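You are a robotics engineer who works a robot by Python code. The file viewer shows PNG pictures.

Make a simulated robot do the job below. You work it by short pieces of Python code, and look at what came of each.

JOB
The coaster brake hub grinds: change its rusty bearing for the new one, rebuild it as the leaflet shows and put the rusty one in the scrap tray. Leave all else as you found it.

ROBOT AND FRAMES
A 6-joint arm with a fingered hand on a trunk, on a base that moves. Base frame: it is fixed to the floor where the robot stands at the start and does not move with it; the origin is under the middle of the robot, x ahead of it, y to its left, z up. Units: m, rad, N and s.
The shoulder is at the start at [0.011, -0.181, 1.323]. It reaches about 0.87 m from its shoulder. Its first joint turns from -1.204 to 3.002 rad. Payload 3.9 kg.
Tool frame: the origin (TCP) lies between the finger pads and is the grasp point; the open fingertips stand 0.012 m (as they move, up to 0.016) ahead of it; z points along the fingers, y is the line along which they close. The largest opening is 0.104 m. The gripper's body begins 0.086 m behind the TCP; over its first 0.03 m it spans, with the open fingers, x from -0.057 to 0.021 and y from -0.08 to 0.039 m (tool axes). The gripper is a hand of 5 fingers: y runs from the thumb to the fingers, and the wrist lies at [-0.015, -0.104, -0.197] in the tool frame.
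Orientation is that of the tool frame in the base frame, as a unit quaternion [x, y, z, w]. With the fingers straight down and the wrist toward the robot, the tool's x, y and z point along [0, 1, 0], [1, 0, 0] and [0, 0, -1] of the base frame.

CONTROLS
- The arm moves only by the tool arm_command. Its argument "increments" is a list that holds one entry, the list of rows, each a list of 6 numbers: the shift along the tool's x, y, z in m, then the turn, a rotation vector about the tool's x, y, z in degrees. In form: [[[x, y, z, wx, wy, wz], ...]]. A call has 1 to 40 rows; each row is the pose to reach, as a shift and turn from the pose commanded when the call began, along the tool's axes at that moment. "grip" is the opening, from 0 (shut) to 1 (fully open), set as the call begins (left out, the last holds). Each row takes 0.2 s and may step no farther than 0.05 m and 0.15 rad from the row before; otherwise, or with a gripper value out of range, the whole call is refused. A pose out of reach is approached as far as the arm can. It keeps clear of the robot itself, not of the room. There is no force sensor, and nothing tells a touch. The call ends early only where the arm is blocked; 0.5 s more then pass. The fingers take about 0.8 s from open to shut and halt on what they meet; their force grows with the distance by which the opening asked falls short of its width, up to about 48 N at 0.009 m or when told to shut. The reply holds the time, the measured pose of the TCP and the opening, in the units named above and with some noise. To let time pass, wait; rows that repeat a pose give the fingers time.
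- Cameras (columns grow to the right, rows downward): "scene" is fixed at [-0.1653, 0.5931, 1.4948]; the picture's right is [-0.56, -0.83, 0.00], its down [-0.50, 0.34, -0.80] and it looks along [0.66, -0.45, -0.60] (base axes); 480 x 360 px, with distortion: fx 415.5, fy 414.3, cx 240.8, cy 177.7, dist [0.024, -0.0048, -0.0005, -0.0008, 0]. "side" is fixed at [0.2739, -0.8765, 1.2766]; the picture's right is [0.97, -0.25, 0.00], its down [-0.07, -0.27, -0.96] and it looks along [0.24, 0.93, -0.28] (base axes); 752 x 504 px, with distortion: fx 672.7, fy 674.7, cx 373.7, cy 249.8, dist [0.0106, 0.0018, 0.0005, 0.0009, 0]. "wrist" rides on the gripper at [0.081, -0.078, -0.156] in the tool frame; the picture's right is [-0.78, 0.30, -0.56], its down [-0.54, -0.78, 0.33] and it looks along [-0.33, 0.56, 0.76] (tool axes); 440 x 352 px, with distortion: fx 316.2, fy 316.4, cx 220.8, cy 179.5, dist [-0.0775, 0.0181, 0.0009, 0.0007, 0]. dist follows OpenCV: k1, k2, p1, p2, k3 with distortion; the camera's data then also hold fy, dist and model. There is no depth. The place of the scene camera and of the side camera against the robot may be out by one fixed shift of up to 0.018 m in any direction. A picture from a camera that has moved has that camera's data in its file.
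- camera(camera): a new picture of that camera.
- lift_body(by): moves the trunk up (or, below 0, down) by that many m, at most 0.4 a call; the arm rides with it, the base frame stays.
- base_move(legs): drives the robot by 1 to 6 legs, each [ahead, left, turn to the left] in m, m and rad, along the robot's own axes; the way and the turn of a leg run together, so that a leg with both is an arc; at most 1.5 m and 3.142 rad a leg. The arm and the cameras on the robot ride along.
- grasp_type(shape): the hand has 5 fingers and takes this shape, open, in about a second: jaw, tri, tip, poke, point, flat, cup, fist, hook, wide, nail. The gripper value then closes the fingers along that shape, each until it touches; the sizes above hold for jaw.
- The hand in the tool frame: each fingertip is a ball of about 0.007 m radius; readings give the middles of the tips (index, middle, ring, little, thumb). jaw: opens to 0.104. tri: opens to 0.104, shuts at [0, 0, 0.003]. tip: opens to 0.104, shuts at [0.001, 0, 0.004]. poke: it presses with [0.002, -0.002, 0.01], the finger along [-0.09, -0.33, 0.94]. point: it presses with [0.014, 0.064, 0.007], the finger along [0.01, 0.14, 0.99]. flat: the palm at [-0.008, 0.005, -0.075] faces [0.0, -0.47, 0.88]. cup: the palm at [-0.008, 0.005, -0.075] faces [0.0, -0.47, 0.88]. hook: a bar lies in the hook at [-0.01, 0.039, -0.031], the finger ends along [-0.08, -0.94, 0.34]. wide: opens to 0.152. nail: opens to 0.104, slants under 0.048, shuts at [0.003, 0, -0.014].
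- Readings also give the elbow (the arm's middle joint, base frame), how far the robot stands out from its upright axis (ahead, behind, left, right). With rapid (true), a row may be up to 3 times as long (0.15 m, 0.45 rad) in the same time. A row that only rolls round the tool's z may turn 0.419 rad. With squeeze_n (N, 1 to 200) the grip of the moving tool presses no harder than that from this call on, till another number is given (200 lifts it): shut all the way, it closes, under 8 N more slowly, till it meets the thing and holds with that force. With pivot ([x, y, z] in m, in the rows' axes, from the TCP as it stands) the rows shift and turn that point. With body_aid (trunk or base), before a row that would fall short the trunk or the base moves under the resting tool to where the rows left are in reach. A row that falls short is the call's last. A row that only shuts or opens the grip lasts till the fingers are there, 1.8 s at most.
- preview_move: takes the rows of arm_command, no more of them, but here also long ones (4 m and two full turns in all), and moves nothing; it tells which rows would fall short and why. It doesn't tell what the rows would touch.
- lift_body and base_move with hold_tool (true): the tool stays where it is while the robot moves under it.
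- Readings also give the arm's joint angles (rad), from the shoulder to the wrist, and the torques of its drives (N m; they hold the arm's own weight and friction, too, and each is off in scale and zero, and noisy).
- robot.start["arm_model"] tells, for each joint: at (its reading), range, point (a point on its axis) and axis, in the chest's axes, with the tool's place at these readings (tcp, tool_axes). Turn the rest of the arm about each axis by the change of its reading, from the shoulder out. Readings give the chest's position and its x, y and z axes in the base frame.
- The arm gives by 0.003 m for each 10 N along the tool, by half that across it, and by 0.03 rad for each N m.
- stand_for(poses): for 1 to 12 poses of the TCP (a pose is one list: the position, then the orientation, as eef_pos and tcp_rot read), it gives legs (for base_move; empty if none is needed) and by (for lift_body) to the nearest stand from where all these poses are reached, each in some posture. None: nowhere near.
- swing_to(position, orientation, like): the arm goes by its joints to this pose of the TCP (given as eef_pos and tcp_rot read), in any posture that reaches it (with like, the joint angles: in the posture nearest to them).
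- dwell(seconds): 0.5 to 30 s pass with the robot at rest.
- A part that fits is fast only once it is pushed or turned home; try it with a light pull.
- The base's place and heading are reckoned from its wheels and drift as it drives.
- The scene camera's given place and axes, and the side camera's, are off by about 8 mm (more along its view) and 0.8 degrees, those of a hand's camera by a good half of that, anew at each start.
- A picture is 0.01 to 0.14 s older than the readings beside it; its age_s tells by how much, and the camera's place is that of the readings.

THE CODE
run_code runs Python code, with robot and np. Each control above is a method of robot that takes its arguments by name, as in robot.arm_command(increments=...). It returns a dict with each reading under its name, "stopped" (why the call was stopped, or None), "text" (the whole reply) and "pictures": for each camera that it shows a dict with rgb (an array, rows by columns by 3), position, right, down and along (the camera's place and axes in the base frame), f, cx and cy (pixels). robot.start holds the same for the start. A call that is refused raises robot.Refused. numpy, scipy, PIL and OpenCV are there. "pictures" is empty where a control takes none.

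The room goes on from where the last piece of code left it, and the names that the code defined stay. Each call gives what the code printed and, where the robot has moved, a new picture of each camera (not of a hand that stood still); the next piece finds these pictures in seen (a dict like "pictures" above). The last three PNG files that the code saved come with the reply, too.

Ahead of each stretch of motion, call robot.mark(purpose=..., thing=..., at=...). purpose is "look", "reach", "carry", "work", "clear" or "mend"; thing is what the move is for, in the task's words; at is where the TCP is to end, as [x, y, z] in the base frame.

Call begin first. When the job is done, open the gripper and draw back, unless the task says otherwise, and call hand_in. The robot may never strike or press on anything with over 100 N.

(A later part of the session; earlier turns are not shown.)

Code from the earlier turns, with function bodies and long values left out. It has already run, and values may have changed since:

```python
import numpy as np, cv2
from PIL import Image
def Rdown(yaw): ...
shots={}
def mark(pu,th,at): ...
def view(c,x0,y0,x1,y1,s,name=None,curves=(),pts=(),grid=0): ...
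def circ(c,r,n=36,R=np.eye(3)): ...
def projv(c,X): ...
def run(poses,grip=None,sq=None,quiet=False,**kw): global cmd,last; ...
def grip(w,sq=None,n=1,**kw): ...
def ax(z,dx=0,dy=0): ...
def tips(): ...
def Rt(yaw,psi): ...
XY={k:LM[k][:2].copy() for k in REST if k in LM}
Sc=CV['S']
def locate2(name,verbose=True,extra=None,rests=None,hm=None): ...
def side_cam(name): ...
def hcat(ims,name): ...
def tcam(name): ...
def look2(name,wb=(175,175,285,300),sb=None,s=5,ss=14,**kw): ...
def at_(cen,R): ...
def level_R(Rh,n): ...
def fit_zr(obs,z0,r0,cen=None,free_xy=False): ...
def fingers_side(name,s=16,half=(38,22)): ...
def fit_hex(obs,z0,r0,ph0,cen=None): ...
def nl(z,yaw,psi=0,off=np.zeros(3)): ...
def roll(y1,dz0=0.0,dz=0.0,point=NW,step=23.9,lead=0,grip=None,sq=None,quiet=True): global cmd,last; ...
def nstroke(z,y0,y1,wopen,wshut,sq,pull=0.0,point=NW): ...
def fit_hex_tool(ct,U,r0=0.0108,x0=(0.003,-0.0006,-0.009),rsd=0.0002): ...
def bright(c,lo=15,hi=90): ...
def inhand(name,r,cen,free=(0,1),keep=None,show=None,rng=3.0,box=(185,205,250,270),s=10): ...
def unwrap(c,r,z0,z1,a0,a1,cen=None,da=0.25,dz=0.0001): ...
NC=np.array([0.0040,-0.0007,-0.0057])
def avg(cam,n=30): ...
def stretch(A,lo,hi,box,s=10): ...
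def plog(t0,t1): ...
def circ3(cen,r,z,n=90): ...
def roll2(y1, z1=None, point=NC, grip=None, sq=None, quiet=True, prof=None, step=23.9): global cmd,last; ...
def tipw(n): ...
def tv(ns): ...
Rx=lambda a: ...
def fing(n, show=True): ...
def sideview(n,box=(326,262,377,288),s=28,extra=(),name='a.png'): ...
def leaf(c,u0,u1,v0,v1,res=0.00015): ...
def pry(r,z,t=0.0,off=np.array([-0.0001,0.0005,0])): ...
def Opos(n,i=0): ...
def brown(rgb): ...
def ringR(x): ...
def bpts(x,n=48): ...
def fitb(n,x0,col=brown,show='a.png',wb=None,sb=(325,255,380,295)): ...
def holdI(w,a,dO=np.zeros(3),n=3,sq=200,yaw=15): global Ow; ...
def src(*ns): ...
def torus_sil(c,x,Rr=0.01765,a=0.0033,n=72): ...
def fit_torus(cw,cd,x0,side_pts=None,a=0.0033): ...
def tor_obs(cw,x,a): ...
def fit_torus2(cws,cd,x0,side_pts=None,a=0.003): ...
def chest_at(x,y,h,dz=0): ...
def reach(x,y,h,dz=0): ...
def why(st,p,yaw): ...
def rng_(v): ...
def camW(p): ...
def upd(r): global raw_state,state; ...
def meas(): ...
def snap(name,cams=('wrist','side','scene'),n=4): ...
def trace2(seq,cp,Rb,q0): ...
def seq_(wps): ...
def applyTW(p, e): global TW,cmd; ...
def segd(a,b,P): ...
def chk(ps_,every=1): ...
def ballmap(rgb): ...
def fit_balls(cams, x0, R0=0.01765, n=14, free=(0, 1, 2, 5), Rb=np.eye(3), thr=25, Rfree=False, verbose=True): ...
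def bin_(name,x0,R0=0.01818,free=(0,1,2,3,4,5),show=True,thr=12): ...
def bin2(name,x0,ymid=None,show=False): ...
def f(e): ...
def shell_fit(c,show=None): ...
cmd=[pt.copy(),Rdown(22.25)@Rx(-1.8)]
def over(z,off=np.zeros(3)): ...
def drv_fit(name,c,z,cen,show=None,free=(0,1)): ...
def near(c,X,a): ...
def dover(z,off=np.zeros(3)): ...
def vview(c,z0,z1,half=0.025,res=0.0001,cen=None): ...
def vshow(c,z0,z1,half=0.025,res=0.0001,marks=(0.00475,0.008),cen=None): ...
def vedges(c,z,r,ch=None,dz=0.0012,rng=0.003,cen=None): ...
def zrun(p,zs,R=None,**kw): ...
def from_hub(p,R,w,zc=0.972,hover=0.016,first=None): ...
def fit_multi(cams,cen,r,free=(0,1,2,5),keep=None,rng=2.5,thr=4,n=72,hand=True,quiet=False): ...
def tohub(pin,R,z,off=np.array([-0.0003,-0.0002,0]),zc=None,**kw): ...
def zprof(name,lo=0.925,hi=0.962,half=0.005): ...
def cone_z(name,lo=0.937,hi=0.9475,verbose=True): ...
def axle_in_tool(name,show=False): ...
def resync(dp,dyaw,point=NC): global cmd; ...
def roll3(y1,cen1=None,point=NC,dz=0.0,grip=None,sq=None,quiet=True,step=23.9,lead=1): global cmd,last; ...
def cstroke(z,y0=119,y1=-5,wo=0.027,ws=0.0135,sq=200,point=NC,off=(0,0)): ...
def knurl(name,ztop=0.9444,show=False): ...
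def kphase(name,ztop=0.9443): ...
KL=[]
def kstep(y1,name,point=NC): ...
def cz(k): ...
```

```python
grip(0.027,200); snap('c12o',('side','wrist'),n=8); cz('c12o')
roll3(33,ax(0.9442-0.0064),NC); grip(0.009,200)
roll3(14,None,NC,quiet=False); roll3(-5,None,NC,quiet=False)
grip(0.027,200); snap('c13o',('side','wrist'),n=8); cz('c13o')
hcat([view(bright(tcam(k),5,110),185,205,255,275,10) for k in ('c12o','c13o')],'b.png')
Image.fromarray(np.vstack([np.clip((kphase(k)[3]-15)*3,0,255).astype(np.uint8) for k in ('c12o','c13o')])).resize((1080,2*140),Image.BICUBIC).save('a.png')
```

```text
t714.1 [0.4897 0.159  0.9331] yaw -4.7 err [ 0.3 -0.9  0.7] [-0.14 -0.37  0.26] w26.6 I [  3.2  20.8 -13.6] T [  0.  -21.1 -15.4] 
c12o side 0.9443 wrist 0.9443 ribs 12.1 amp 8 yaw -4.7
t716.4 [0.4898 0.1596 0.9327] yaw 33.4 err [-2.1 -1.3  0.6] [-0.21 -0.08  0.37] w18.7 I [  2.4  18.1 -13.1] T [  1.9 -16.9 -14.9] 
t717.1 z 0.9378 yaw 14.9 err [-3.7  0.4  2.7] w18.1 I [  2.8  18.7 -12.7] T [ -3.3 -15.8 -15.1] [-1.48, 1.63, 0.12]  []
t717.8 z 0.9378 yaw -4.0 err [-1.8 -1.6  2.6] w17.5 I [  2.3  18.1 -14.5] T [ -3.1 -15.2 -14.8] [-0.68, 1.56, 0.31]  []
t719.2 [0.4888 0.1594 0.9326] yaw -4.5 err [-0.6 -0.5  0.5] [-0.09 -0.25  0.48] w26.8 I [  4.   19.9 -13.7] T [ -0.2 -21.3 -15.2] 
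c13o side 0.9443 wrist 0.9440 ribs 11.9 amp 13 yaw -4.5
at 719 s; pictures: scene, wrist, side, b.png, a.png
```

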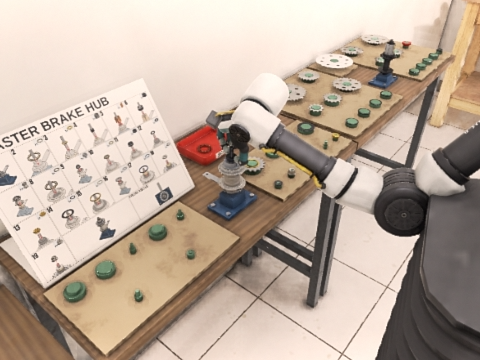

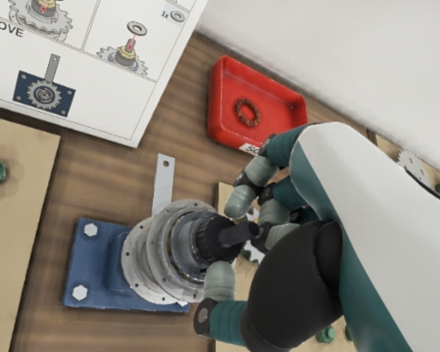

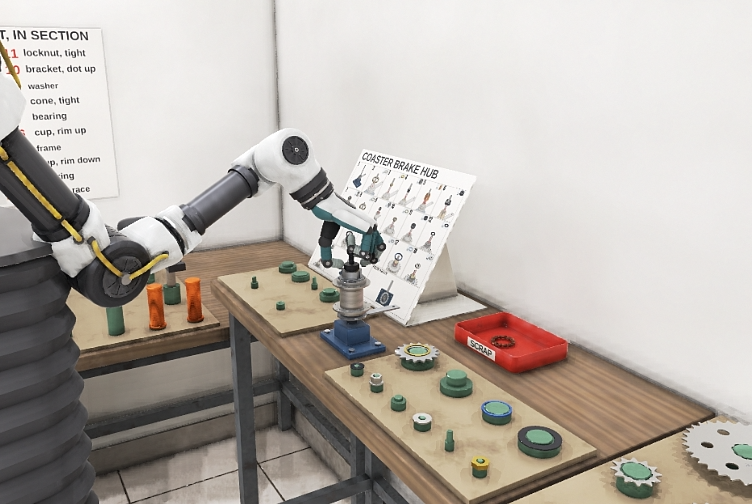

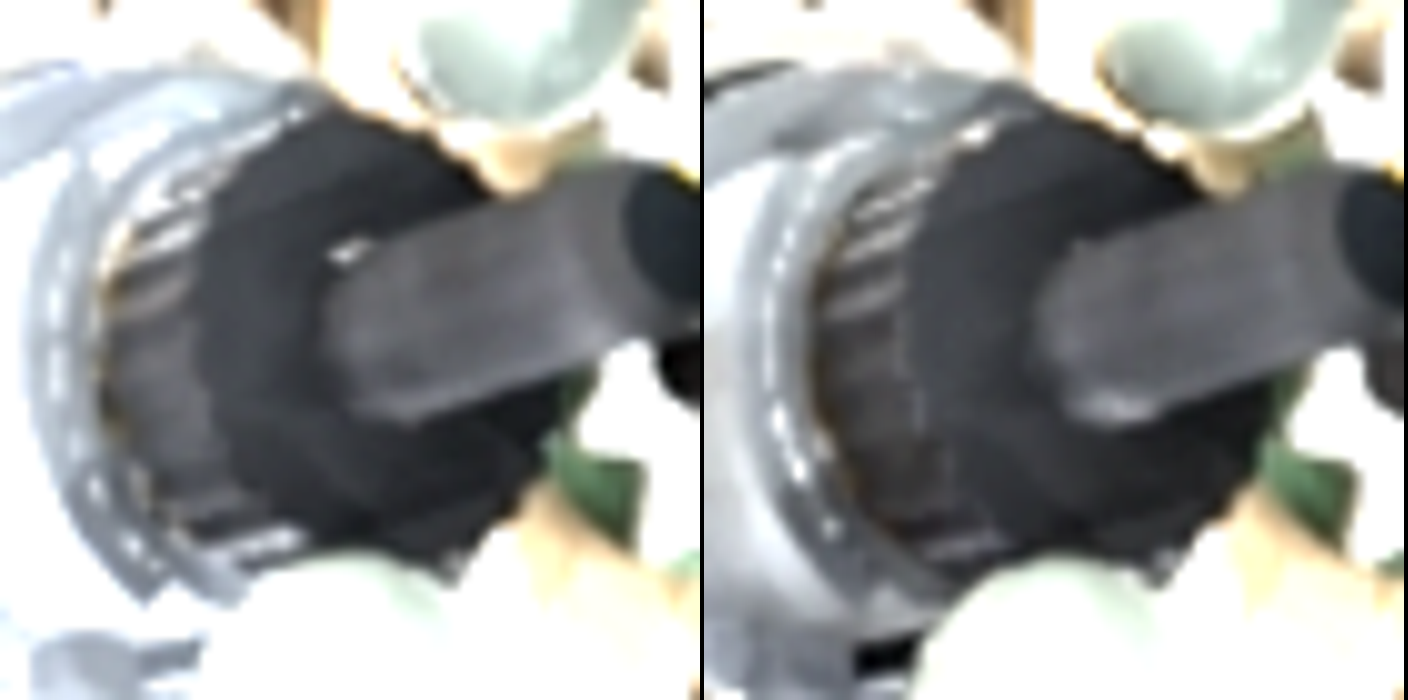

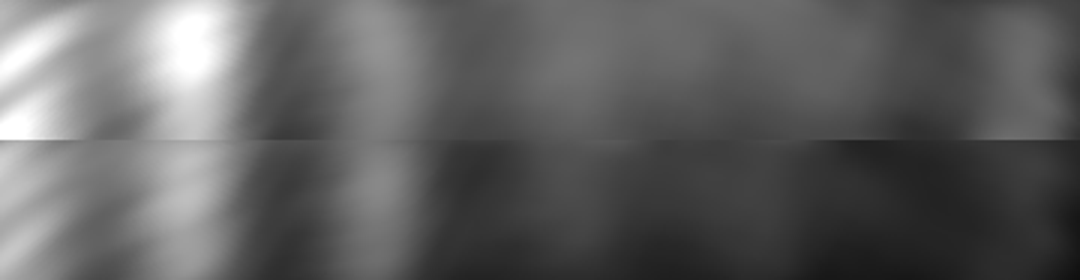

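```python
for k in ('s94','s95','s96'): print(k,'ribs %.1f amp %.0f yaw %.1f'%kphase(k)[:3])
plog(255,339)
```

```text
s94 ribs 12.3 amp 10 yaw 20.4
s95 ribs 12.0 amp 12 yaw 20.5
s96 ribs 12.2 amp 10 yaw 20.4
255.2 z0.9428 y 117.4 p 0 e [-1.8 -0.5  0.4] ez0.2 w13.2 I [  2.7  13.5 -13.6] T [  3.  -16.6 -14.4] [0.15, 0.29, -0.02]
257.6 z0.9432 y  -2.0 p 0 e [0.4 0.1 0. ] ez-0.0 w24.7 I [  2.   20.  -13.5] T [  1.6 -19.8 -15.2] [-0.97, 0.73, -0.02]
259.0 z0.9432 y  -2.0 p 0 e [0.6 0.2 1.1] ez0.2 w13.9 I [  2.9  13.9 -14.2] T [  2.7 -16.3 -14.9] [-0.72, 0.4, -0.02]
260.4 z0.9432 y 117.4 p 0 e [-0.7  0.3  2.3] ez-0.1 w13.8 I [  2.9  13.9 -14.2] T [  2.7 -16.3 -14.9] [-0.04, 0.48, -0.06]
262.8 z0.9435 y  -2.0 p 0 e [ 0.1 -0.3  0.6] ez0.1 w24.9 I [  2.6  18.9 -14.2] T [  2.3 -21.  -15.2] [-0.95, 0.71, 0.01]
264.1 z0.9435 y  -2.0 p 0 e [ 1.  -0.9  1.9] ez0.3 w13.7 I [  2.4  13.6 -13.9] T [  3.2 -16.3 -15.4] [-0.61, 0.79, 0.02]
265.6 z0.9435 y 117.4 p 0 e [ 0.3 -0.1  1.2] ez0.1 w13.6 I [  3.   13.1 -14.7] T [  3.2 -16.3 -15.4] [-0.05, 0.43, -0.05]
268.0 z0.9441 y  -2.0 p 0 e [ 1.2 -0.5  1.6] ez0.2 w25.2 I [  1.4  20.4 -14. ] T [  1.6 -20.8 -14.8] [-0.95, 0.71, 0.0]
269.6 z0.9441 y  -2.0 p 0 e [1.5 0.2 1.8] ez0.5 w14.2 I [  2.9  14.7 -14.8] T [  1.9 -15.1 -15.7] [-0.59, 0.78, 0.01]
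271.1 z0.9441 y 117.4 p 0 e [-0.3 -1.5  0.9] ez0.1 w14.2 I [  2.9  14.7 -14.8] T [  3.9 -16.2 -15.4] [0.25, 0.08, 0.0]
273.5 z0.9445 y  -2.0 p 0 e [-1.1 -0.2  2.1] ez0.0 w24.3 I [  1.5  20.1 -13.1] T [  1.8 -19.2 -14.7] [-0.82, 0.74, 0.0]
274.8 z0.9445 y  -2.0 p 0 e [0.3 0.7 1.1] ez0.2 w13.6 I [  3.5  13.8 -13.4] T [  2.2 -15.  -15.2] [-0.64, 0.48, -0.01]
276.5 z0.9445 y 117.4 p 0 e [ 0.1 -0.3  2.1] ez0.1 w13.5 I [  4.1  14.2 -13.3] T [  2.7 -16.6 -15.1] [-0.03, -0.31, 0.01]
278.8 z0.9448 y  -2.0 p 0 e [-1.1 -1.3 -0.6] ez-0.2 w24.7 I [  3.2  20.  -14. ] T [  2.7 -20.5 -14.9] [-0.9, 0.95, 0.04]
280.1 z0.9448 y  -2.0 p 0 e [-0.1  0.1  1.4] ez0.1 w13.8 I [  3.6  14.2 -13.5] T [  3.2 -16.3 -14.6] [-0.81, 0.35, -0.02]
281.6 z0.9448 y 117.4 p 0 e [-0.2 -0.3  1.8] ez0.3 w13.1 I [  5.   13.  -13.9] T [  3.2 -16.3 -14.6] [0.2, -0.46, 0.06]
284.1 z0.9451 y  -2.0 p 0 e [ 0.9 -0.6  0.8] ez0.1 w24.8 I [  2.7  19.6 -14.6] T [  2.2 -20.8 -15.7] [-0.81, 0.94, 0.04]
285.4 z0.9451 y  -2.0 p 0 e [ 0.  -0.1  1. ] ez0.1 w13.4 I [  3.9  14.5 -12.9] T [  2.6 -15.9 -15.1] [-0.76, 0.28, -0.02]
286.9 z0.9491 y 117.4 p 0 e [-1.  -0.1 -3.5] ez0.2 w11.8 I [  3.2  13.1 -13.3] T [  4.6 -15.6 -13.4] [0.15, 0.59, 0.03]
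288.8 z0.9455 y  -2.0 p 0 e [ 0.  -0.8  0.3] ez0.2 w24.7 I [  2.3  20.  -12.8] T [  2.1 -20.8 -14.8] [-0.95, 0.71, 0.04]
290.2 z0.9455 y  -2.0 p 0 e [0.1 0.8 1.4] ez0.2 w14.1 I [  3.3  13.5 -14.1] T [  3.1 -16.  -15.6] [-0.68, 0.61, 0.0]
291.8 z0.9495 y 117.4 p 0 e [-1.6  0.1 -2.5] ez0.4 w13.1 I [  3.   13.9 -13. ] T [  3.1 -16.  -15.6] [-0.03, 0.11, 0.08]
294.1 z0.9458 y  -2.0 p 0 e [-0.3 -0.3 -1.2] ez0.2 w25.5 I [  2.2  19.7 -14.5] T [  1.9 -21.3 -13.8] [-0.94, 0.94, 0.02]
295.5 z0.9458 y  -2.0 p 0 e [-0.4  0.3  0.7] ez0.2 w14.4 I [  3.9  14.1 -13.8] T [  3.  -15.9 -14.5] [-0.58, 0.85, 0.07]
297.2 z0.9498 y 117.4 p 0 e [-1.1  0.2 -3.7] ez0.4 w13.1 I [  2.7  12.8 -12.8] T [  4.4 -15.7 -14.2] [0.38, 0.54, 0.06]
298.9 z0.9461 y  -2.0 p 0 e [-0.6  0.3 -0.3] ez-0.1 w24.9 I [  3.5  20.9 -13.2] T [  1.8 -20.  -15.6] [-0.86, 0.73, -0.02]
300.3 z0.9461 y  -2.0 p 0 e [ 0.4 -0.  -0.2] ez0.1 w13.9 I [  3.9  14.1 -12.7] T [  3.9 -16.  -14.6] [-0.51, 0.27, 0.0]
302.8 z0.9501 y 117.4 p 0 e [-0.8 -0.3 -0. ] ez-0.1 w12.3 I [  4.1  12.6 -13. ] T [  4.  -15.5 -13.9] [-0.01, -0.16, 0.06]
305.1 z0.9465 y  -2.0 p 0 e [-0.2 -0.2 -0.5] ez0.2 w25.2 I [  1.5  20.  -12.5] T [  1.7 -20.8 -14.6] [-0.93, 0.94, 0.04]
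306.7 z0.9465 y  -2.0 p 0 e [-0.9 -0.5  0. ] ez0.1 w13.7 I [  2.7  14.1 -13.1] T [  3.4 -16.4 -14.7] [-0.68, 0.46, 0.01]
308.4 z0.9505 y 117.4 p 0 e [-2.4 -0.  -1.8] ez0.0 w13.4 I [  2.7  13.  -14.1] T [  3.1 -15.4 -13.7] [0.15, 0.14, 0.07]
310.2 z0.9468 y  -2.0 p 0 e [ 0.9  1.8 -0.5] ez0.0 w24.7 I [  2.3  20.1 -13.1] T [  2.  -19.4 -14.3] [-0.97, 0.71, -0.01]
311.5 z0.9468 y  -2.0 p 0 e [ 0.7  1.7 -0.1] ez0.3 w14.2 I [  3.2  14.4 -14.2] T [  2.9 -15.4 -14.5] [-0.59, 0.54, 0.02]
313.3 z0.9508 y 117.4 p 0 e [-1.7  0.7 -1.7] ez0.2 w13.2 I [  2.8  12.6 -13.8] T [  3.2 -16.1 -13.5] [0.0, 0.73, -0.04]
314.9 z0.9471 y  -2.0 p 0 e [-0.8  1.2  0.2] ez0.0 w25.0 I [  2.4  18.9 -14.6] T [  2.  -21.1 -15.6] [-0.96, 0.73, 0.03]
316.5 z0.9471 y  -2.0 p 0 e [-1.1  0.5  0.6] ez0.2 w13.1 I [  2.5  15.  -13. ] T [  3.2 -15.8 -15.3] [-0.65, 0.29, 0.0]
318.2 z0.9511 y 117.4 p 0 e [-1.3  0.3 -2.1] ez0.3 w12.7 I [  2.6  12.8 -13. ] T [  3.6 -16.6 -15.1] [0.06, 0.58, 0.03]
318.8 z0.9551 y 117.4 p 0 e [-0.8  1.3 -0.8] ez0.2 w12.6 I [  2.6  12.8 -13. ] T [  4.4 -16.1 -13.6] [0.14, 0.9, -0.02]
320.0 z0.9771 y 110.0 p 0 e [-1.6  1.  -0.4] ez0.2 w12.1 I [  2.6  12.8 -13. ] T [  3.1 -15.6 -13.7] [0.02, 0.4, -0.02]
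324.1 z0.8345 y  20.0 p 0 e [ 4.   0.5 -0.9] ez0.2 w12.1 I [  2.6  12.8 -13. ] T [  3.1 -15.6 -13.7] [-0.74, 0.84, 0.01]
324.7 z0.8264 y  20.0 p 0 e [ 2.7  0.7 -0.3] ez0.3 w12.1 I [  2.6  12.8 -13. ] T [  3.1 -15.6 -13.7] [-0.81, 0.97, 0.03]
325.6 z0.8179 y  20.0 p 0 e [1.9 1.  1.1] ez0.3 w12.1 I [  2.6  12.8 -13. ] T [  2.2 -16.5 -13.8] [-0.71, 0.57, -0.03]
326.9 z0.8179 y  20.0 p 0 e [ 3.1  0.3 -0. ] ez0.2 w26.2 I [  2.2  20.  -13.4] T [  1.5 -20.6 -15.1] [-0.72, 0.94, 0.01]
327.8 z0.8479 y  20.0 p 0 e [ 1.8  1.8 -0.7] ez0.3 w26.2 I [  2.2  20.  -13.4] T [  1.5 -20.6 -15.1] [-0.69, 0.79, -0.03]
331.0 z0.9530 y  20.0 p 3 e [0.8 1.9 1.1] ez0.4 w19.4 I [  3.2  16.7 -14.6] T [  4.  -17.9 -15. ] [-0.64, 0.9, 0.03]
332.2 z0.9383 y  20.0 p 3 e [ 0.2 -0.3 -0.3] ez0.5 w19.4 I [  3.2  16.7 -14.6] T [  4.  -17.9 -15. ] [-0.69, 1.0, 0.03]
333.3 z0.9383 y  20.0 p 3 e [ 0.3 -0.1 -0.6] ez0.4 w14.9 I [  3.   15.  -12.9] T [  2.6 -16.3 -15.6] [-0.51, 0.38, -0.01]
334.3 z0.9463 y  20.0 p 3 e [ 0.8  0.3 -0.9] ez0.4 w14.5 I [  3.   15.  -12.9] T [  2.  -15.6 -14.7] [-0.33, 0.93, 0.06]
337.0 z0.8280 y  20.0 p 0 e [ 0.6  1.5 -1.7] ez0.4 w14.5 I [  3.   15.  -12.9] T [  2.3 -16.1 -14.5] [-0.89, 0.97, 0.04]
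338.0 z0.8153 y  20.0 p 0 e [-0.8  0.  -0.5] ez0.3 w14.6 I [  3.   15.  -12.9] T [  2.3 -16.1 -14.5] [-0.74, 0.86, 0.0]
at 719 s; pictures: none, as the robot has not moved
```

```python
RW=Rdown(20)@Rx(-2.3); NWs=np.array([0.0035,-0.0007,-0.0062])
W1=np.r_[XY['r1'],0.8214]
pW=W1-RW@NWs
mark('reach','black washer',pW)
from_hub(pW,RW,0.025,hover=0.012)
c,pt,R_=look2('s214',wb=(175,195,265,295),s=8,ss=16); tips(); cd=side_cam('s214')
t1=fit_multi([c,cd],np.r_[XY['r1'],0.8231],0.0108,hand=False); print('in tool',(R_.T@(t1[0]-pt)*1e3).round(1))
cu=[(t1[2],(255,0,0))]; u=projv(cd,t1[0]).round().astype(int)
hcat([view(bright(c,5,160),175,210,235,275,11,curves=cu),view(cd,u[0]-14,u[1]-12,u[0]+14,u[1]+16,24,curves=cu)],'a.png')
```

```text
t722.5 [0.47   0.031  0.8286] yaw 20.2 err [ 0.4 -1.6  1.4] [ 0.08 -0.06  0.16] w24.8 I [  3.4  19.1 -14. ] T [  3.2 -20.2 -14.7] 
s214 true [0.4715 0.032  0.8292] yaw 20.15 -cmd [ 1.8 -0.6  2. ] sd [0.41 0.18 0.53] 1 0
tips [[3.4, 19.1, -14.0], [-6.9, -2.9, -47.0], [3.2, -20.2, -14.7]] tau [11.69, 3.13, -0.15, 6.21, -0.84, 0.91, 0.02]
centre [0.4676 0.0354 0.8217] r 11.2 tilt [0. 0.] [57, 67]
in tool [ 4.5 -2.8  7.4]
at 723 s; pictures: scene, wrist, side, s214.png, a.png
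```

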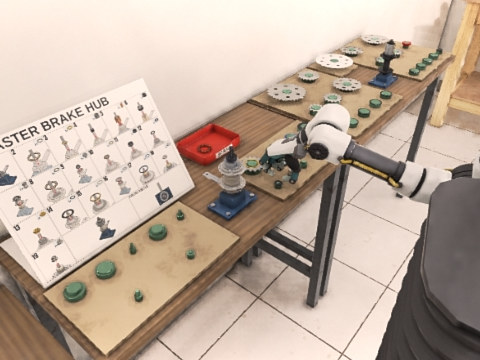

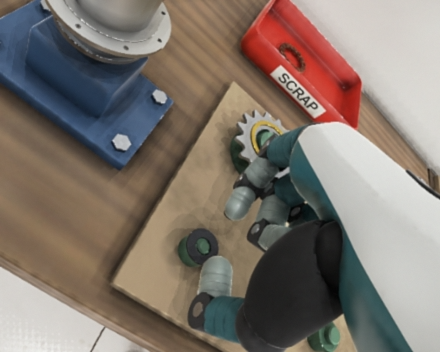

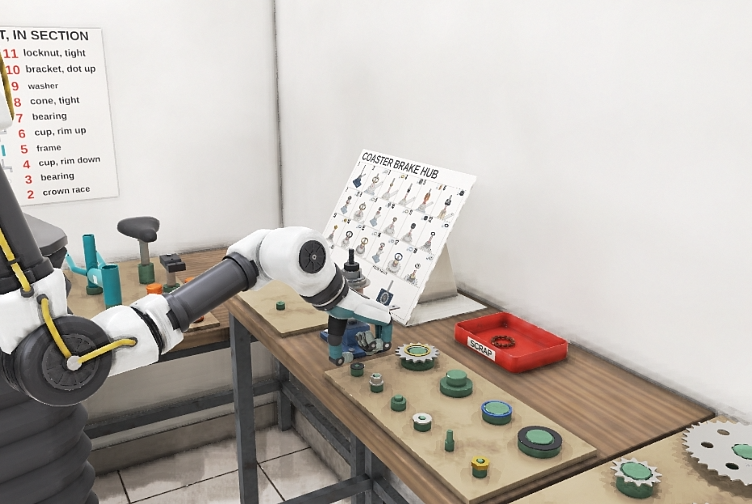

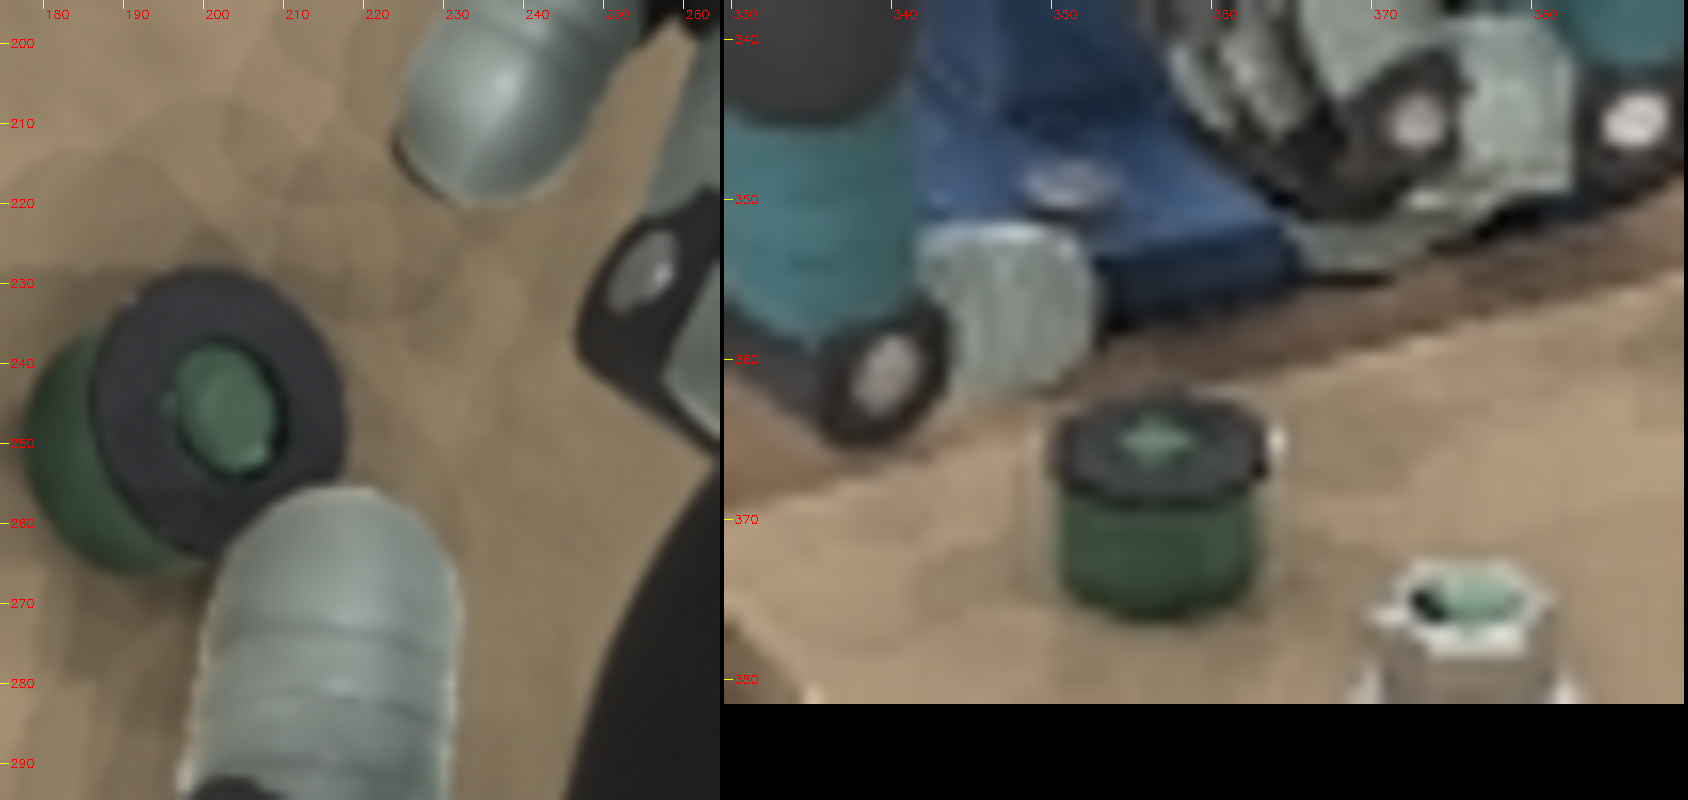

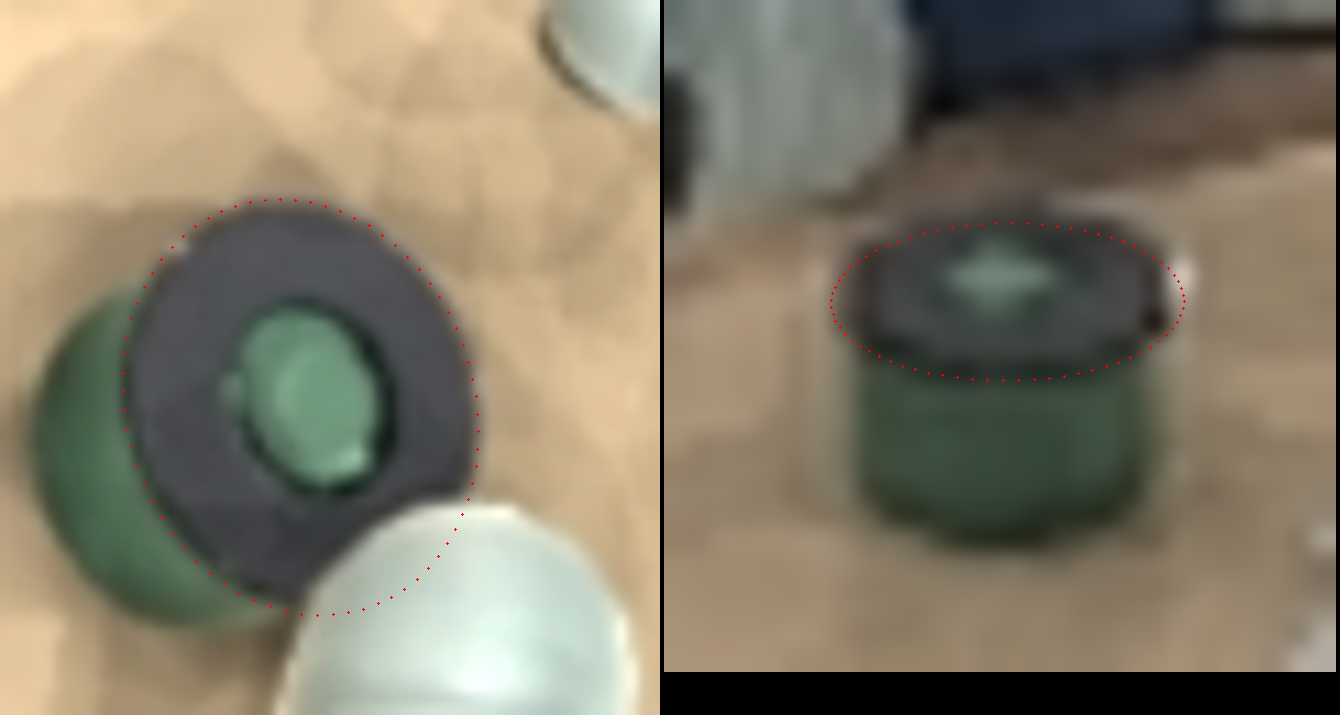

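```python
def tmove(dt,fs=(0.45,0.82,1.0),**kw):
    dl=cmd[1]@np.array(dt); p0=cmd[0].copy(); return run([(p0+dl*[min(1,f*2),min(1,f*2),f],cmd[1]) for f in fs],**kw)
tmove([0.0010,-0.0021,0.0140])
def nailview(name,cen,r,s=24,half=(22,13),box=(180,205,255,275)):
    c,pt,R_=locate2(name); cd=side_cam(name); ft=np.array(shots[name]['state']['fingertips'])
    N=np.array([pt+R_@(ft[i]+[dx+0.0008,sg*dy,0.0078]) for i,sg in ((0,1),(4,-1)) for dx in np.linspace(-0.004,0.004,5) for dy in (-0.0043,0.003)])
    t=fit_multi([c],cen,r,free=(0,1),hand=False,quiet=True); print('part in tool',(R_.T@(t[0]-pt)*1e3).round(1),'nail z',N[[4,14],2].round(4))
    cu=[(t[2],(255,0,0)),(N,(0,255,255))]; u=projv(cd,cen).round().astype(int)
    hcat([view(bright(c,5,170),*box,9,curves=cu),view(cd,u[0]-half[0],u[1]-half[1],u[0]+half[0],u[1]+half[1],s,curves=cu)],'a.png'); return c,pt,R_,t[0]
snap('s215',('wrist','side'),n=8); c,pt,R_,pc=nailview('s215',np.r_[XY['r1'],0.8218],0.011)
```

```text
t723.5 [0.4696 0.0325 0.8142] yaw 20.1 err [ 1.8 -0.6  1.1] [0.09 0.02 0.1 ] w24.8 I [  3.4  19.1 -14. ] T [  3.2 -20.2 -14.7] 
s215 true [0.4701 0.0324 0.8133] yaw 20.12 -cmd [ 2.3 -0.7  0.2] sd [0.45 0.18 0.54] 1 0
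part in tool [ 4.4 -0.9 -8.5] nail z [0.8201 0.8196]
at 724 s; pictures: scene, wrist, side, a.png
```

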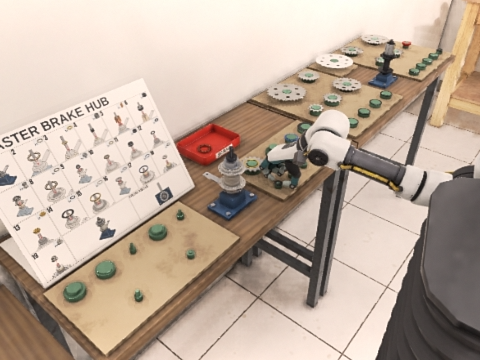

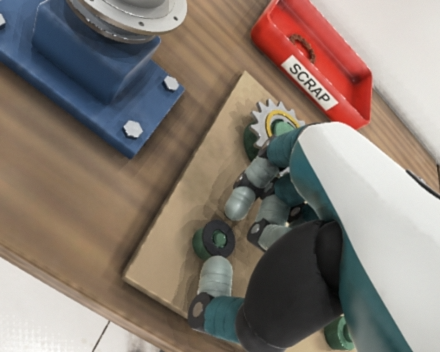

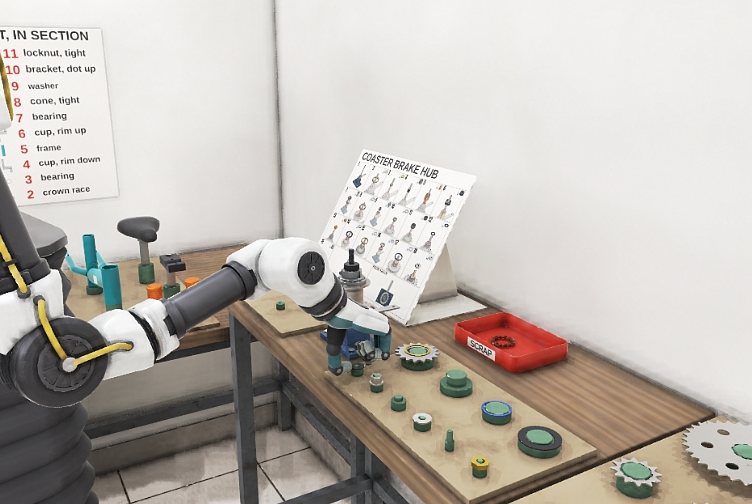

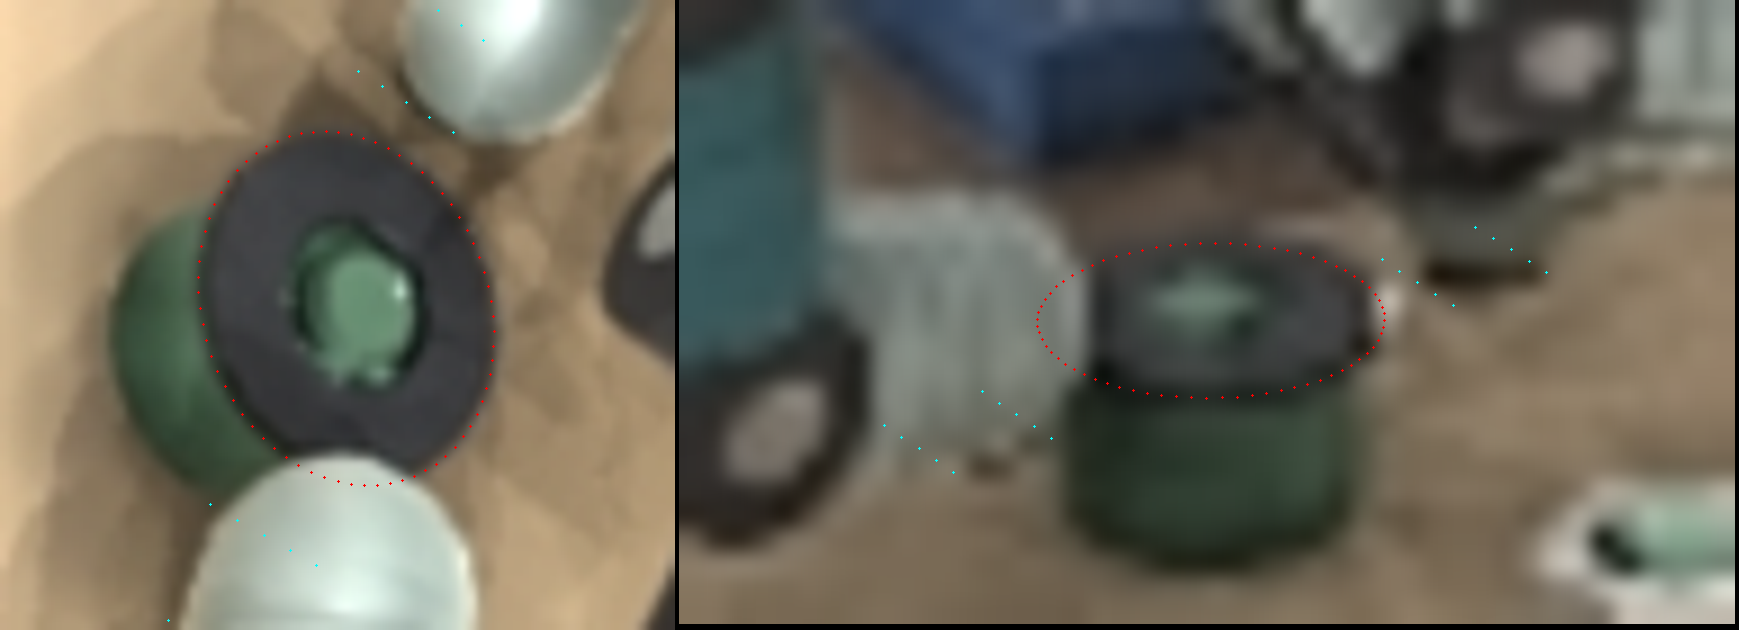

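```python
tmove([0.0004,0,-0.0013],fs=(1.0,),quiet=True)
grip(0.008,6)
mark('carry','black washer',ax(0.9385))
z0=cmd[0][2]; zrun(cmd[0],(z0+0.003,z0+0.008,z0+0.014))
snap('s216',('wrist','side'),n=6); c,pt,R_=locate2('s216',verbose=False); c,pt,R_,pc=nailview('s216',pt+R_@np.array([0.0038,-0.0007,-0.007]),0.011)
```

```text
t725.2 [0.4683 0.0326 0.8155] yaw 20.0 err [ 0.7 -0.8  1. ] [ 0.   -0.12  0.02] w15.3 I [  2.8  14.8 -12.6] T [  3.3 -16.5 -15.2] 
t726.4 [0.4685 0.033  0.8301] yaw 20.2 err [ 0.8 -0.4  1.6] [ 0.1  -0.05  0.19] w15.2 I [  2.8  14.8 -12.6] T [  3.3 -16.5 -15.2] 
s216 true [0.4682 0.0329 0.8298] yaw 20.17 -cmd [ 0.6 -0.5  1.4] sd [0.48 0.49 0.57] 1 0
part in tool [ 3.  -1.2 -7. ] nail z [0.835  0.8367]
at 726 s; pictures: scene, wrist, side, a.png
```

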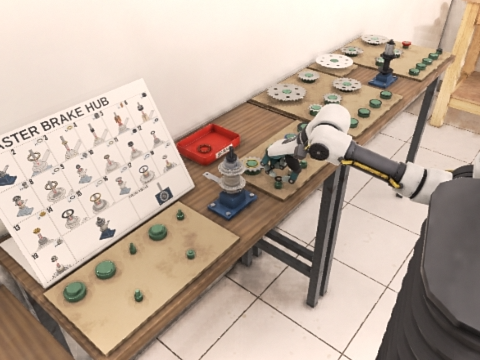

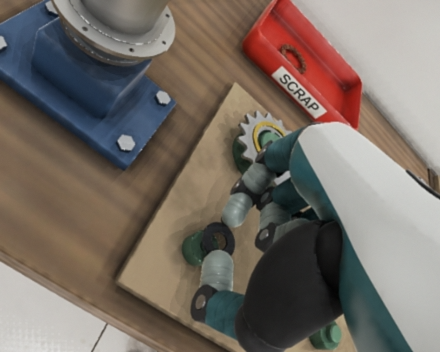

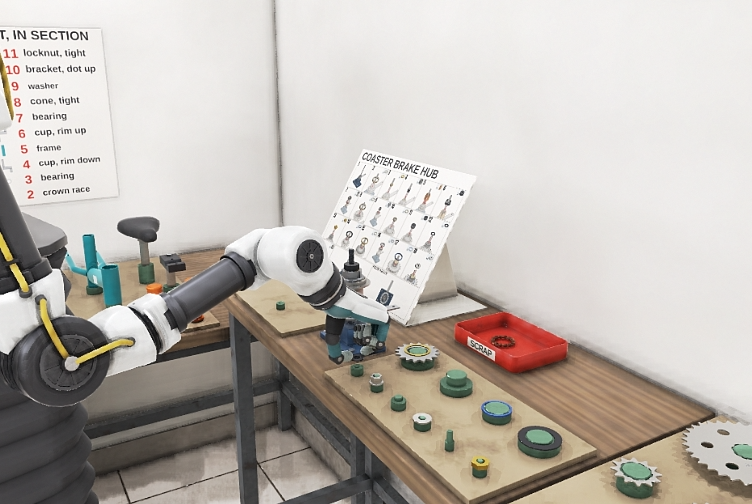

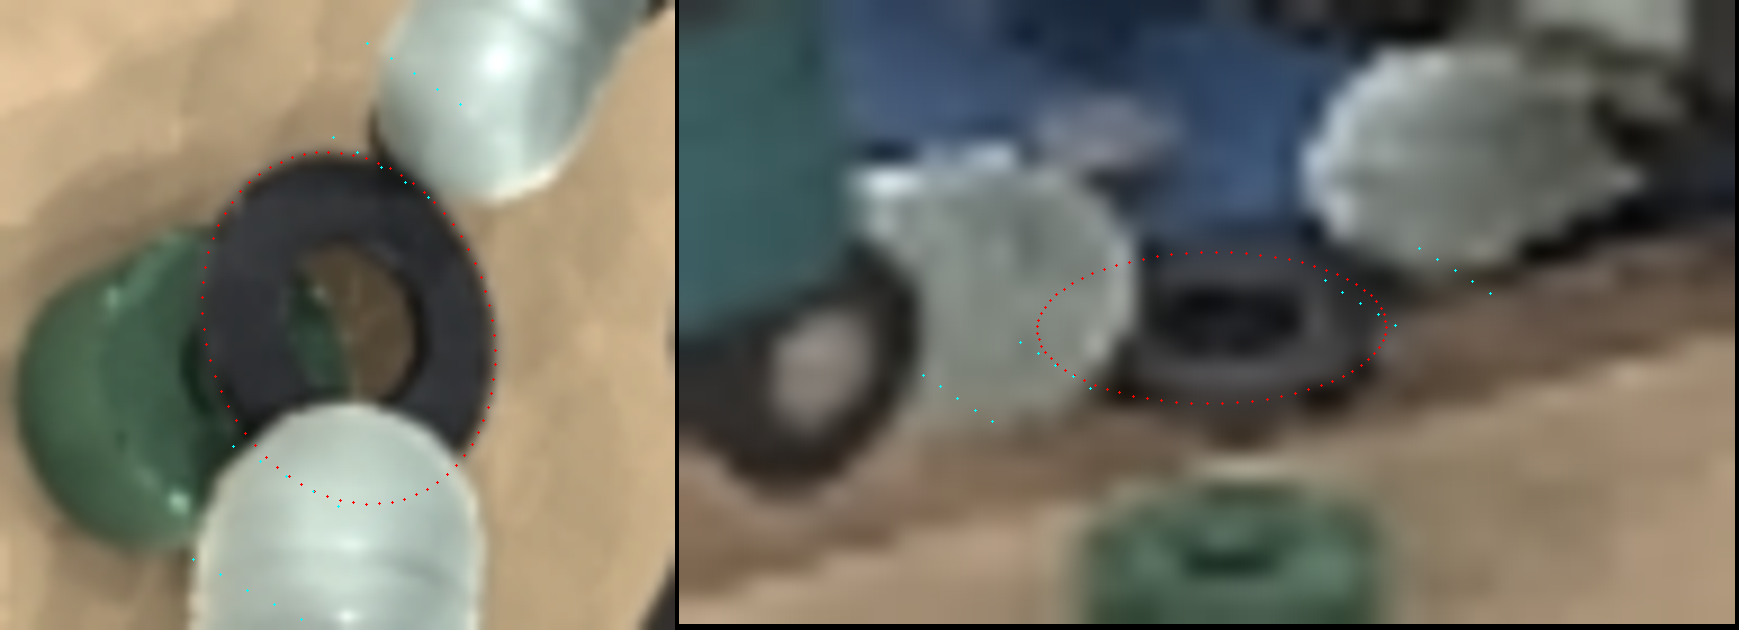

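```python
WIN=np.array([0.0030,-0.0011,-0.0068]); RWh=Rt(20,2.5)@Rx(-2.3)
tohub(WIN,RWh,0.9675,off=np.array([-0.0002,-0.0003,0]),zc=0.977)
def hover_view(name,pin,r_out,r_in,z0=0.955,z1=0.99,half=0.022,dark=(5,140),box=(175,205,245,275)):
    d=snap(name,n=10); c,pt,R_=locate2(name); cd=side_cam(name); sc=dict(Sc); sc['rgb']=d['scene']['rgb']; g=pt+R_@pin
    cu=[(circ(ax(0.9695),0.00475,24),(255,255,0))]; out=[]
    for r,col in ((r_out,(255,0,0)),(r_in,(0,255,255))):
        if r:
            t=fit_multi([c],g,r,free=(0,1),hand=False,quiet=True); cu.append((t[2],col)); out.append(t[0])
            print('r %.1f in tool'%(r*1e3),(R_.T@(t[0]-pt)*1e3).round(1),'-ax',((t[0]-ax(0))[:2]*1e3).round(2),'z %.4f'%t[0][2])
    mk=(0.00475,r_out or r_in)
    hcat([view(bright(c,*dark),*box,8,curves=cu),vshow(cd,z0,z1,half=half,res=0.00007,marks=mk),vshow(sc,z0,z1,half=half,res=0.00007,marks=mk)],'a.png'); return c,pt,R_,out
c,pt,R_,o=hover_view('s217',WIN,0.011,0.0052,half=0.018)
```

```text
t729.2 [0.4904 0.1624 0.9679] yaw 20.4 err [-1.1  0.3  0.4] [-0.14  0.    0.48] w15.2 I [  2.8  14.8 -12.6] T [  3.3 -16.5 -15.2] 
s217 true [0.4922 0.1624 0.9678] yaw 20.48 -cmd [0.7 0.3 0.3] sd [0.27 0.28 0.3 ] 19 1
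r 11.0 in tool [ 3.1 -1.2 -6.8] -ax [0.82 0.63] z 0.9746
r 5.2 in tool [ 3.5 -1.6 -6.8] -ax [0.23 0.88] z 0.9746
at 729 s; pictures: scene, wrist, side, a.png
```

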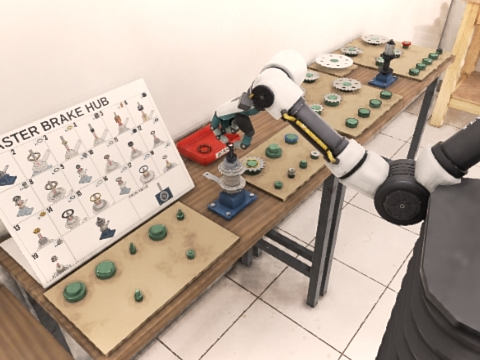

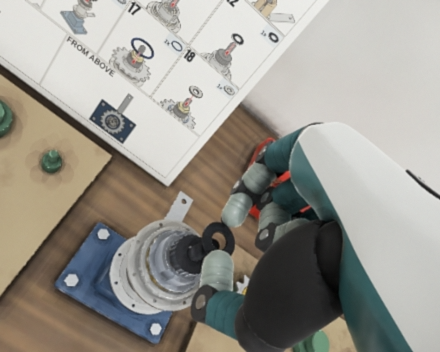

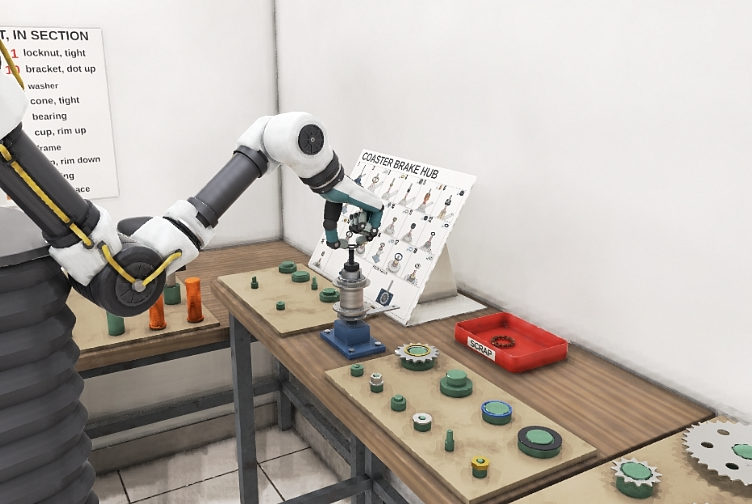

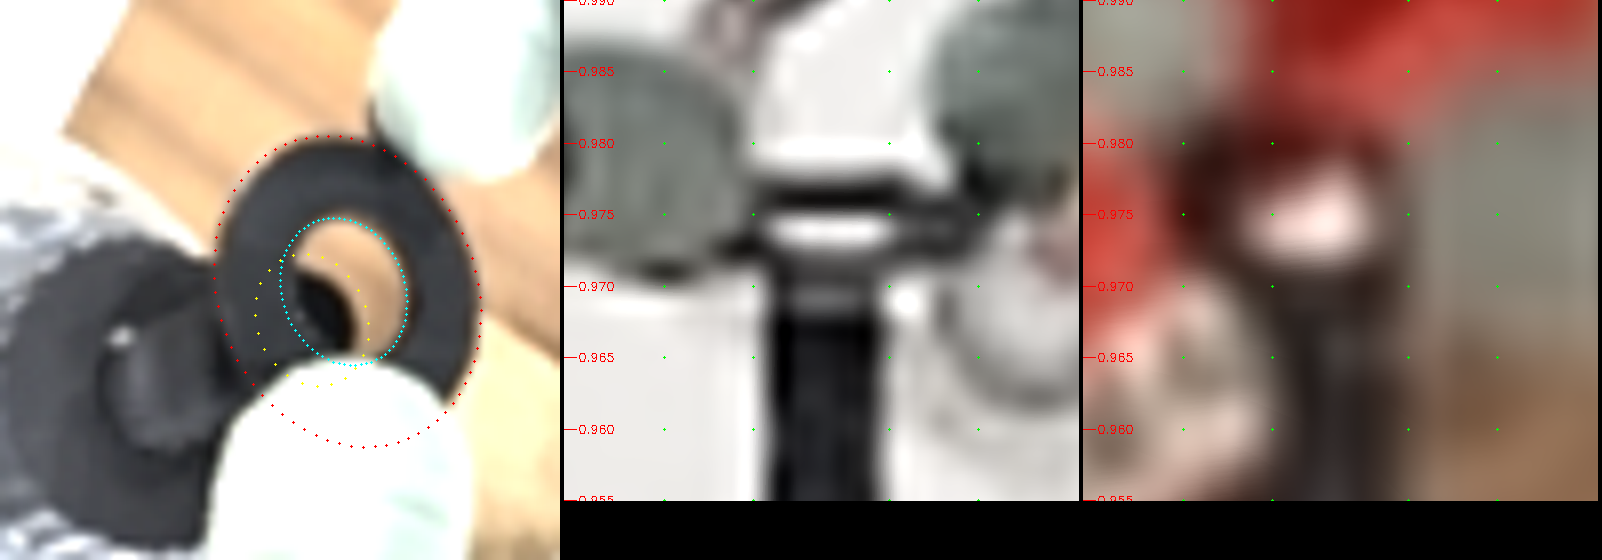

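```python
p0=cmd[0]+[-0.0007,-0.0009,0]
zrun(p0,(0.9665,0.9645,0.9625,0.9605,0.9585)); tips()
c,pt,R_,o=hover_view('s218',WIN,0.011,None,half=0.018,z0=0.95,z1=0.985)
```

```text
t730.5 [0.49   0.1601 0.9597] yaw 20.4 err [-0.9 -1.1  1.2] [-0.14  0.03  0.47] w15.2 I [  2.8  14.8 -12.6] T [  3.3 -16.5 -15.2] 
tips [[2.8, 14.8, -12.6], [-7.4, -1.8, -58.1], [3.3, -16.5, -15.2]] tau [16.8, 0.33, 0.01, 5.19, -0.82, 1.13, 0.01]
s218 true [0.4912 0.1616 0.9593] yaw 20.43 -cmd [0.4 0.3 0.8] sd [0.26 0.21 0.27] 18 1
r 11.0 in tool [ 3.5 -1.2 -6.8] -ax [-0.4   0.22] z 0.9662
at 731 s; pictures: scene, wrist, side, a.png
```

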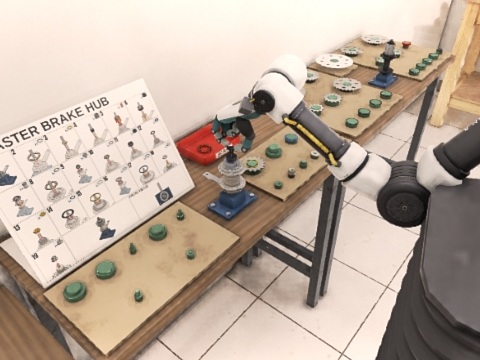

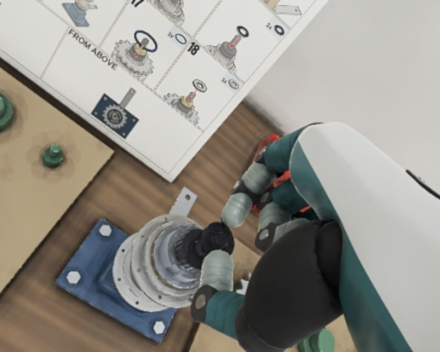

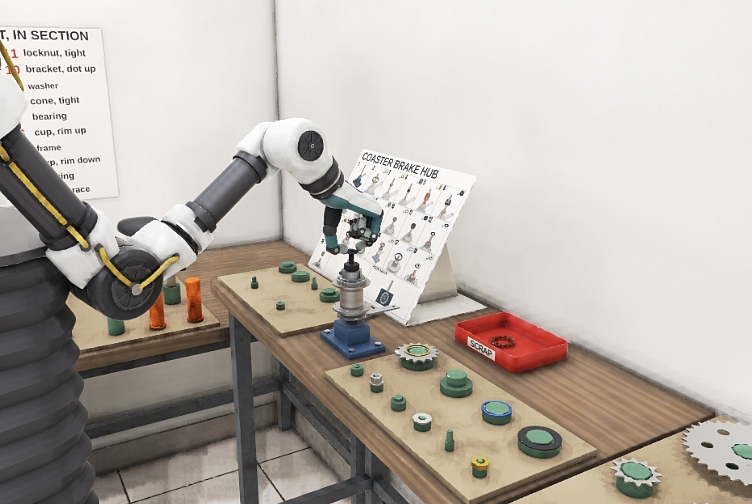

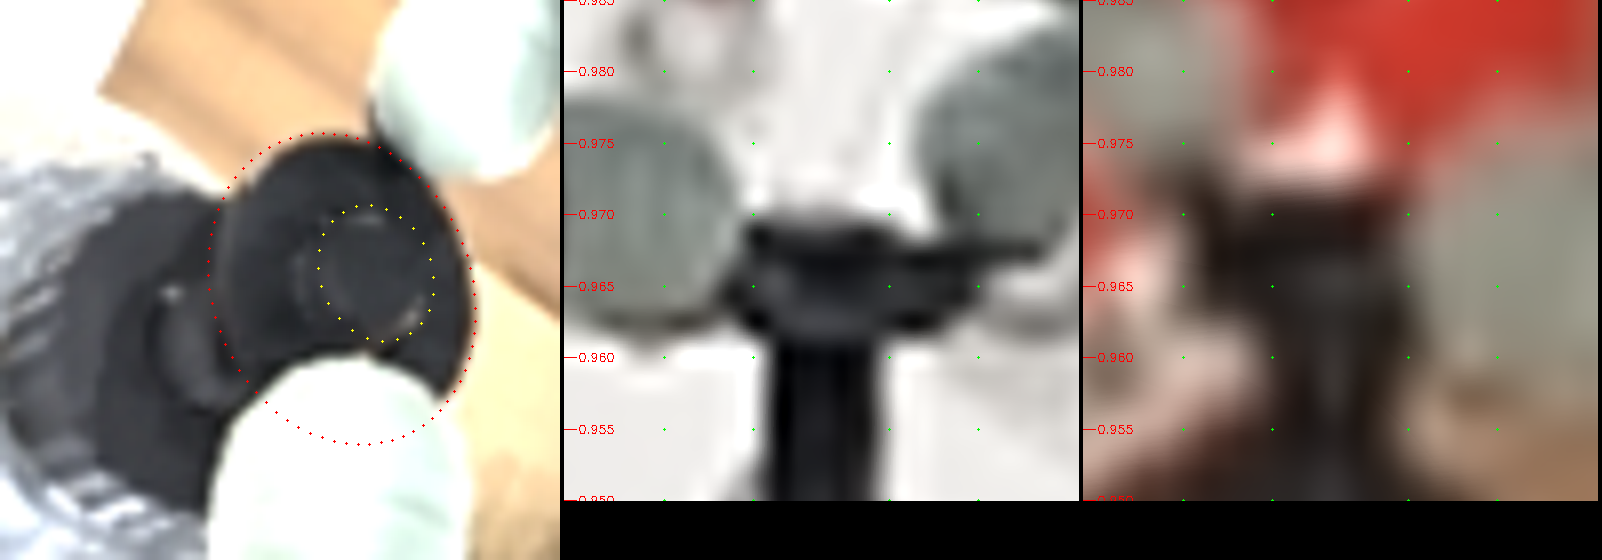

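```python
zrun(cmd[0],(0.953,0.946,0.941,0.9386))
mark('clear','black washer',cmd[0]+[0,0,0.03])
grip(0.026,200)
zrun(cmd[0],(0.945,0.953))
snap('s219',('wrist','side'),n=8); c,pt,R_=locate2('s219'); c94=locate2('s94')[0]
for k in (c94,c): fit_multi([k],ax(0.9462),0.0108,free=(0,1),hand=False)
hcat([vshow(side_cam('s94'),0.925,0.96,half=0.018,res=0.00007),vshow(side_cam('s219'),0.925,0.96,half=0.018,res=0.00007)],'a.png')
hcat([view(bright(k,5,120),165,210,240,280,9) for k in (c94,c)],'b.png')
```

```text
t731.6 [0.4908 0.1615 0.9393] yaw 20.4 err [-0.1  0.3  0.7] [-0.09 -0.16  0.47] w15.2 I [  2.8  14.8 -12.6] T [  3.3 -16.5 -15.2] 
t733.0 [0.4908 0.1609 0.938 ] yaw 20.3 err [-0.1 -0.4 -0.6] [-0.13  0.02  0.44] w26.3 I [  1.9  20.5 -12.2] T [  2.  -21.5 -15.7] 
t733.9 [0.4899 0.1605 0.954 ] yaw 20.4 err [-0.9 -0.7  1. ] [-0.18  0.02  0.5 ] w26.3 I [  1.9  20.5 -12.2] T [  2.  -21.5 -15.7] 
s219 true [0.4912 0.1611 0.9538] yaw 20.44 -cmd [ 0.4 -0.1  0.8] sd [0.25 0.23 0.28] 17 1
s94 true [0.4918 0.1636 0.9535] yaw 20.44 -cmd [1.1 2.  0.5] sd [0.23 0.18 0.25] 17 1
centre [0.4882 0.1639 0.9462] r 10.8 tilt [0. 0.] [15]
centre [0.4896 0.165  0.9462] r 10.8 tilt [0. 0.] [33]
at 734 s; pictures: scene, wrist, side, a.png, b.png
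```

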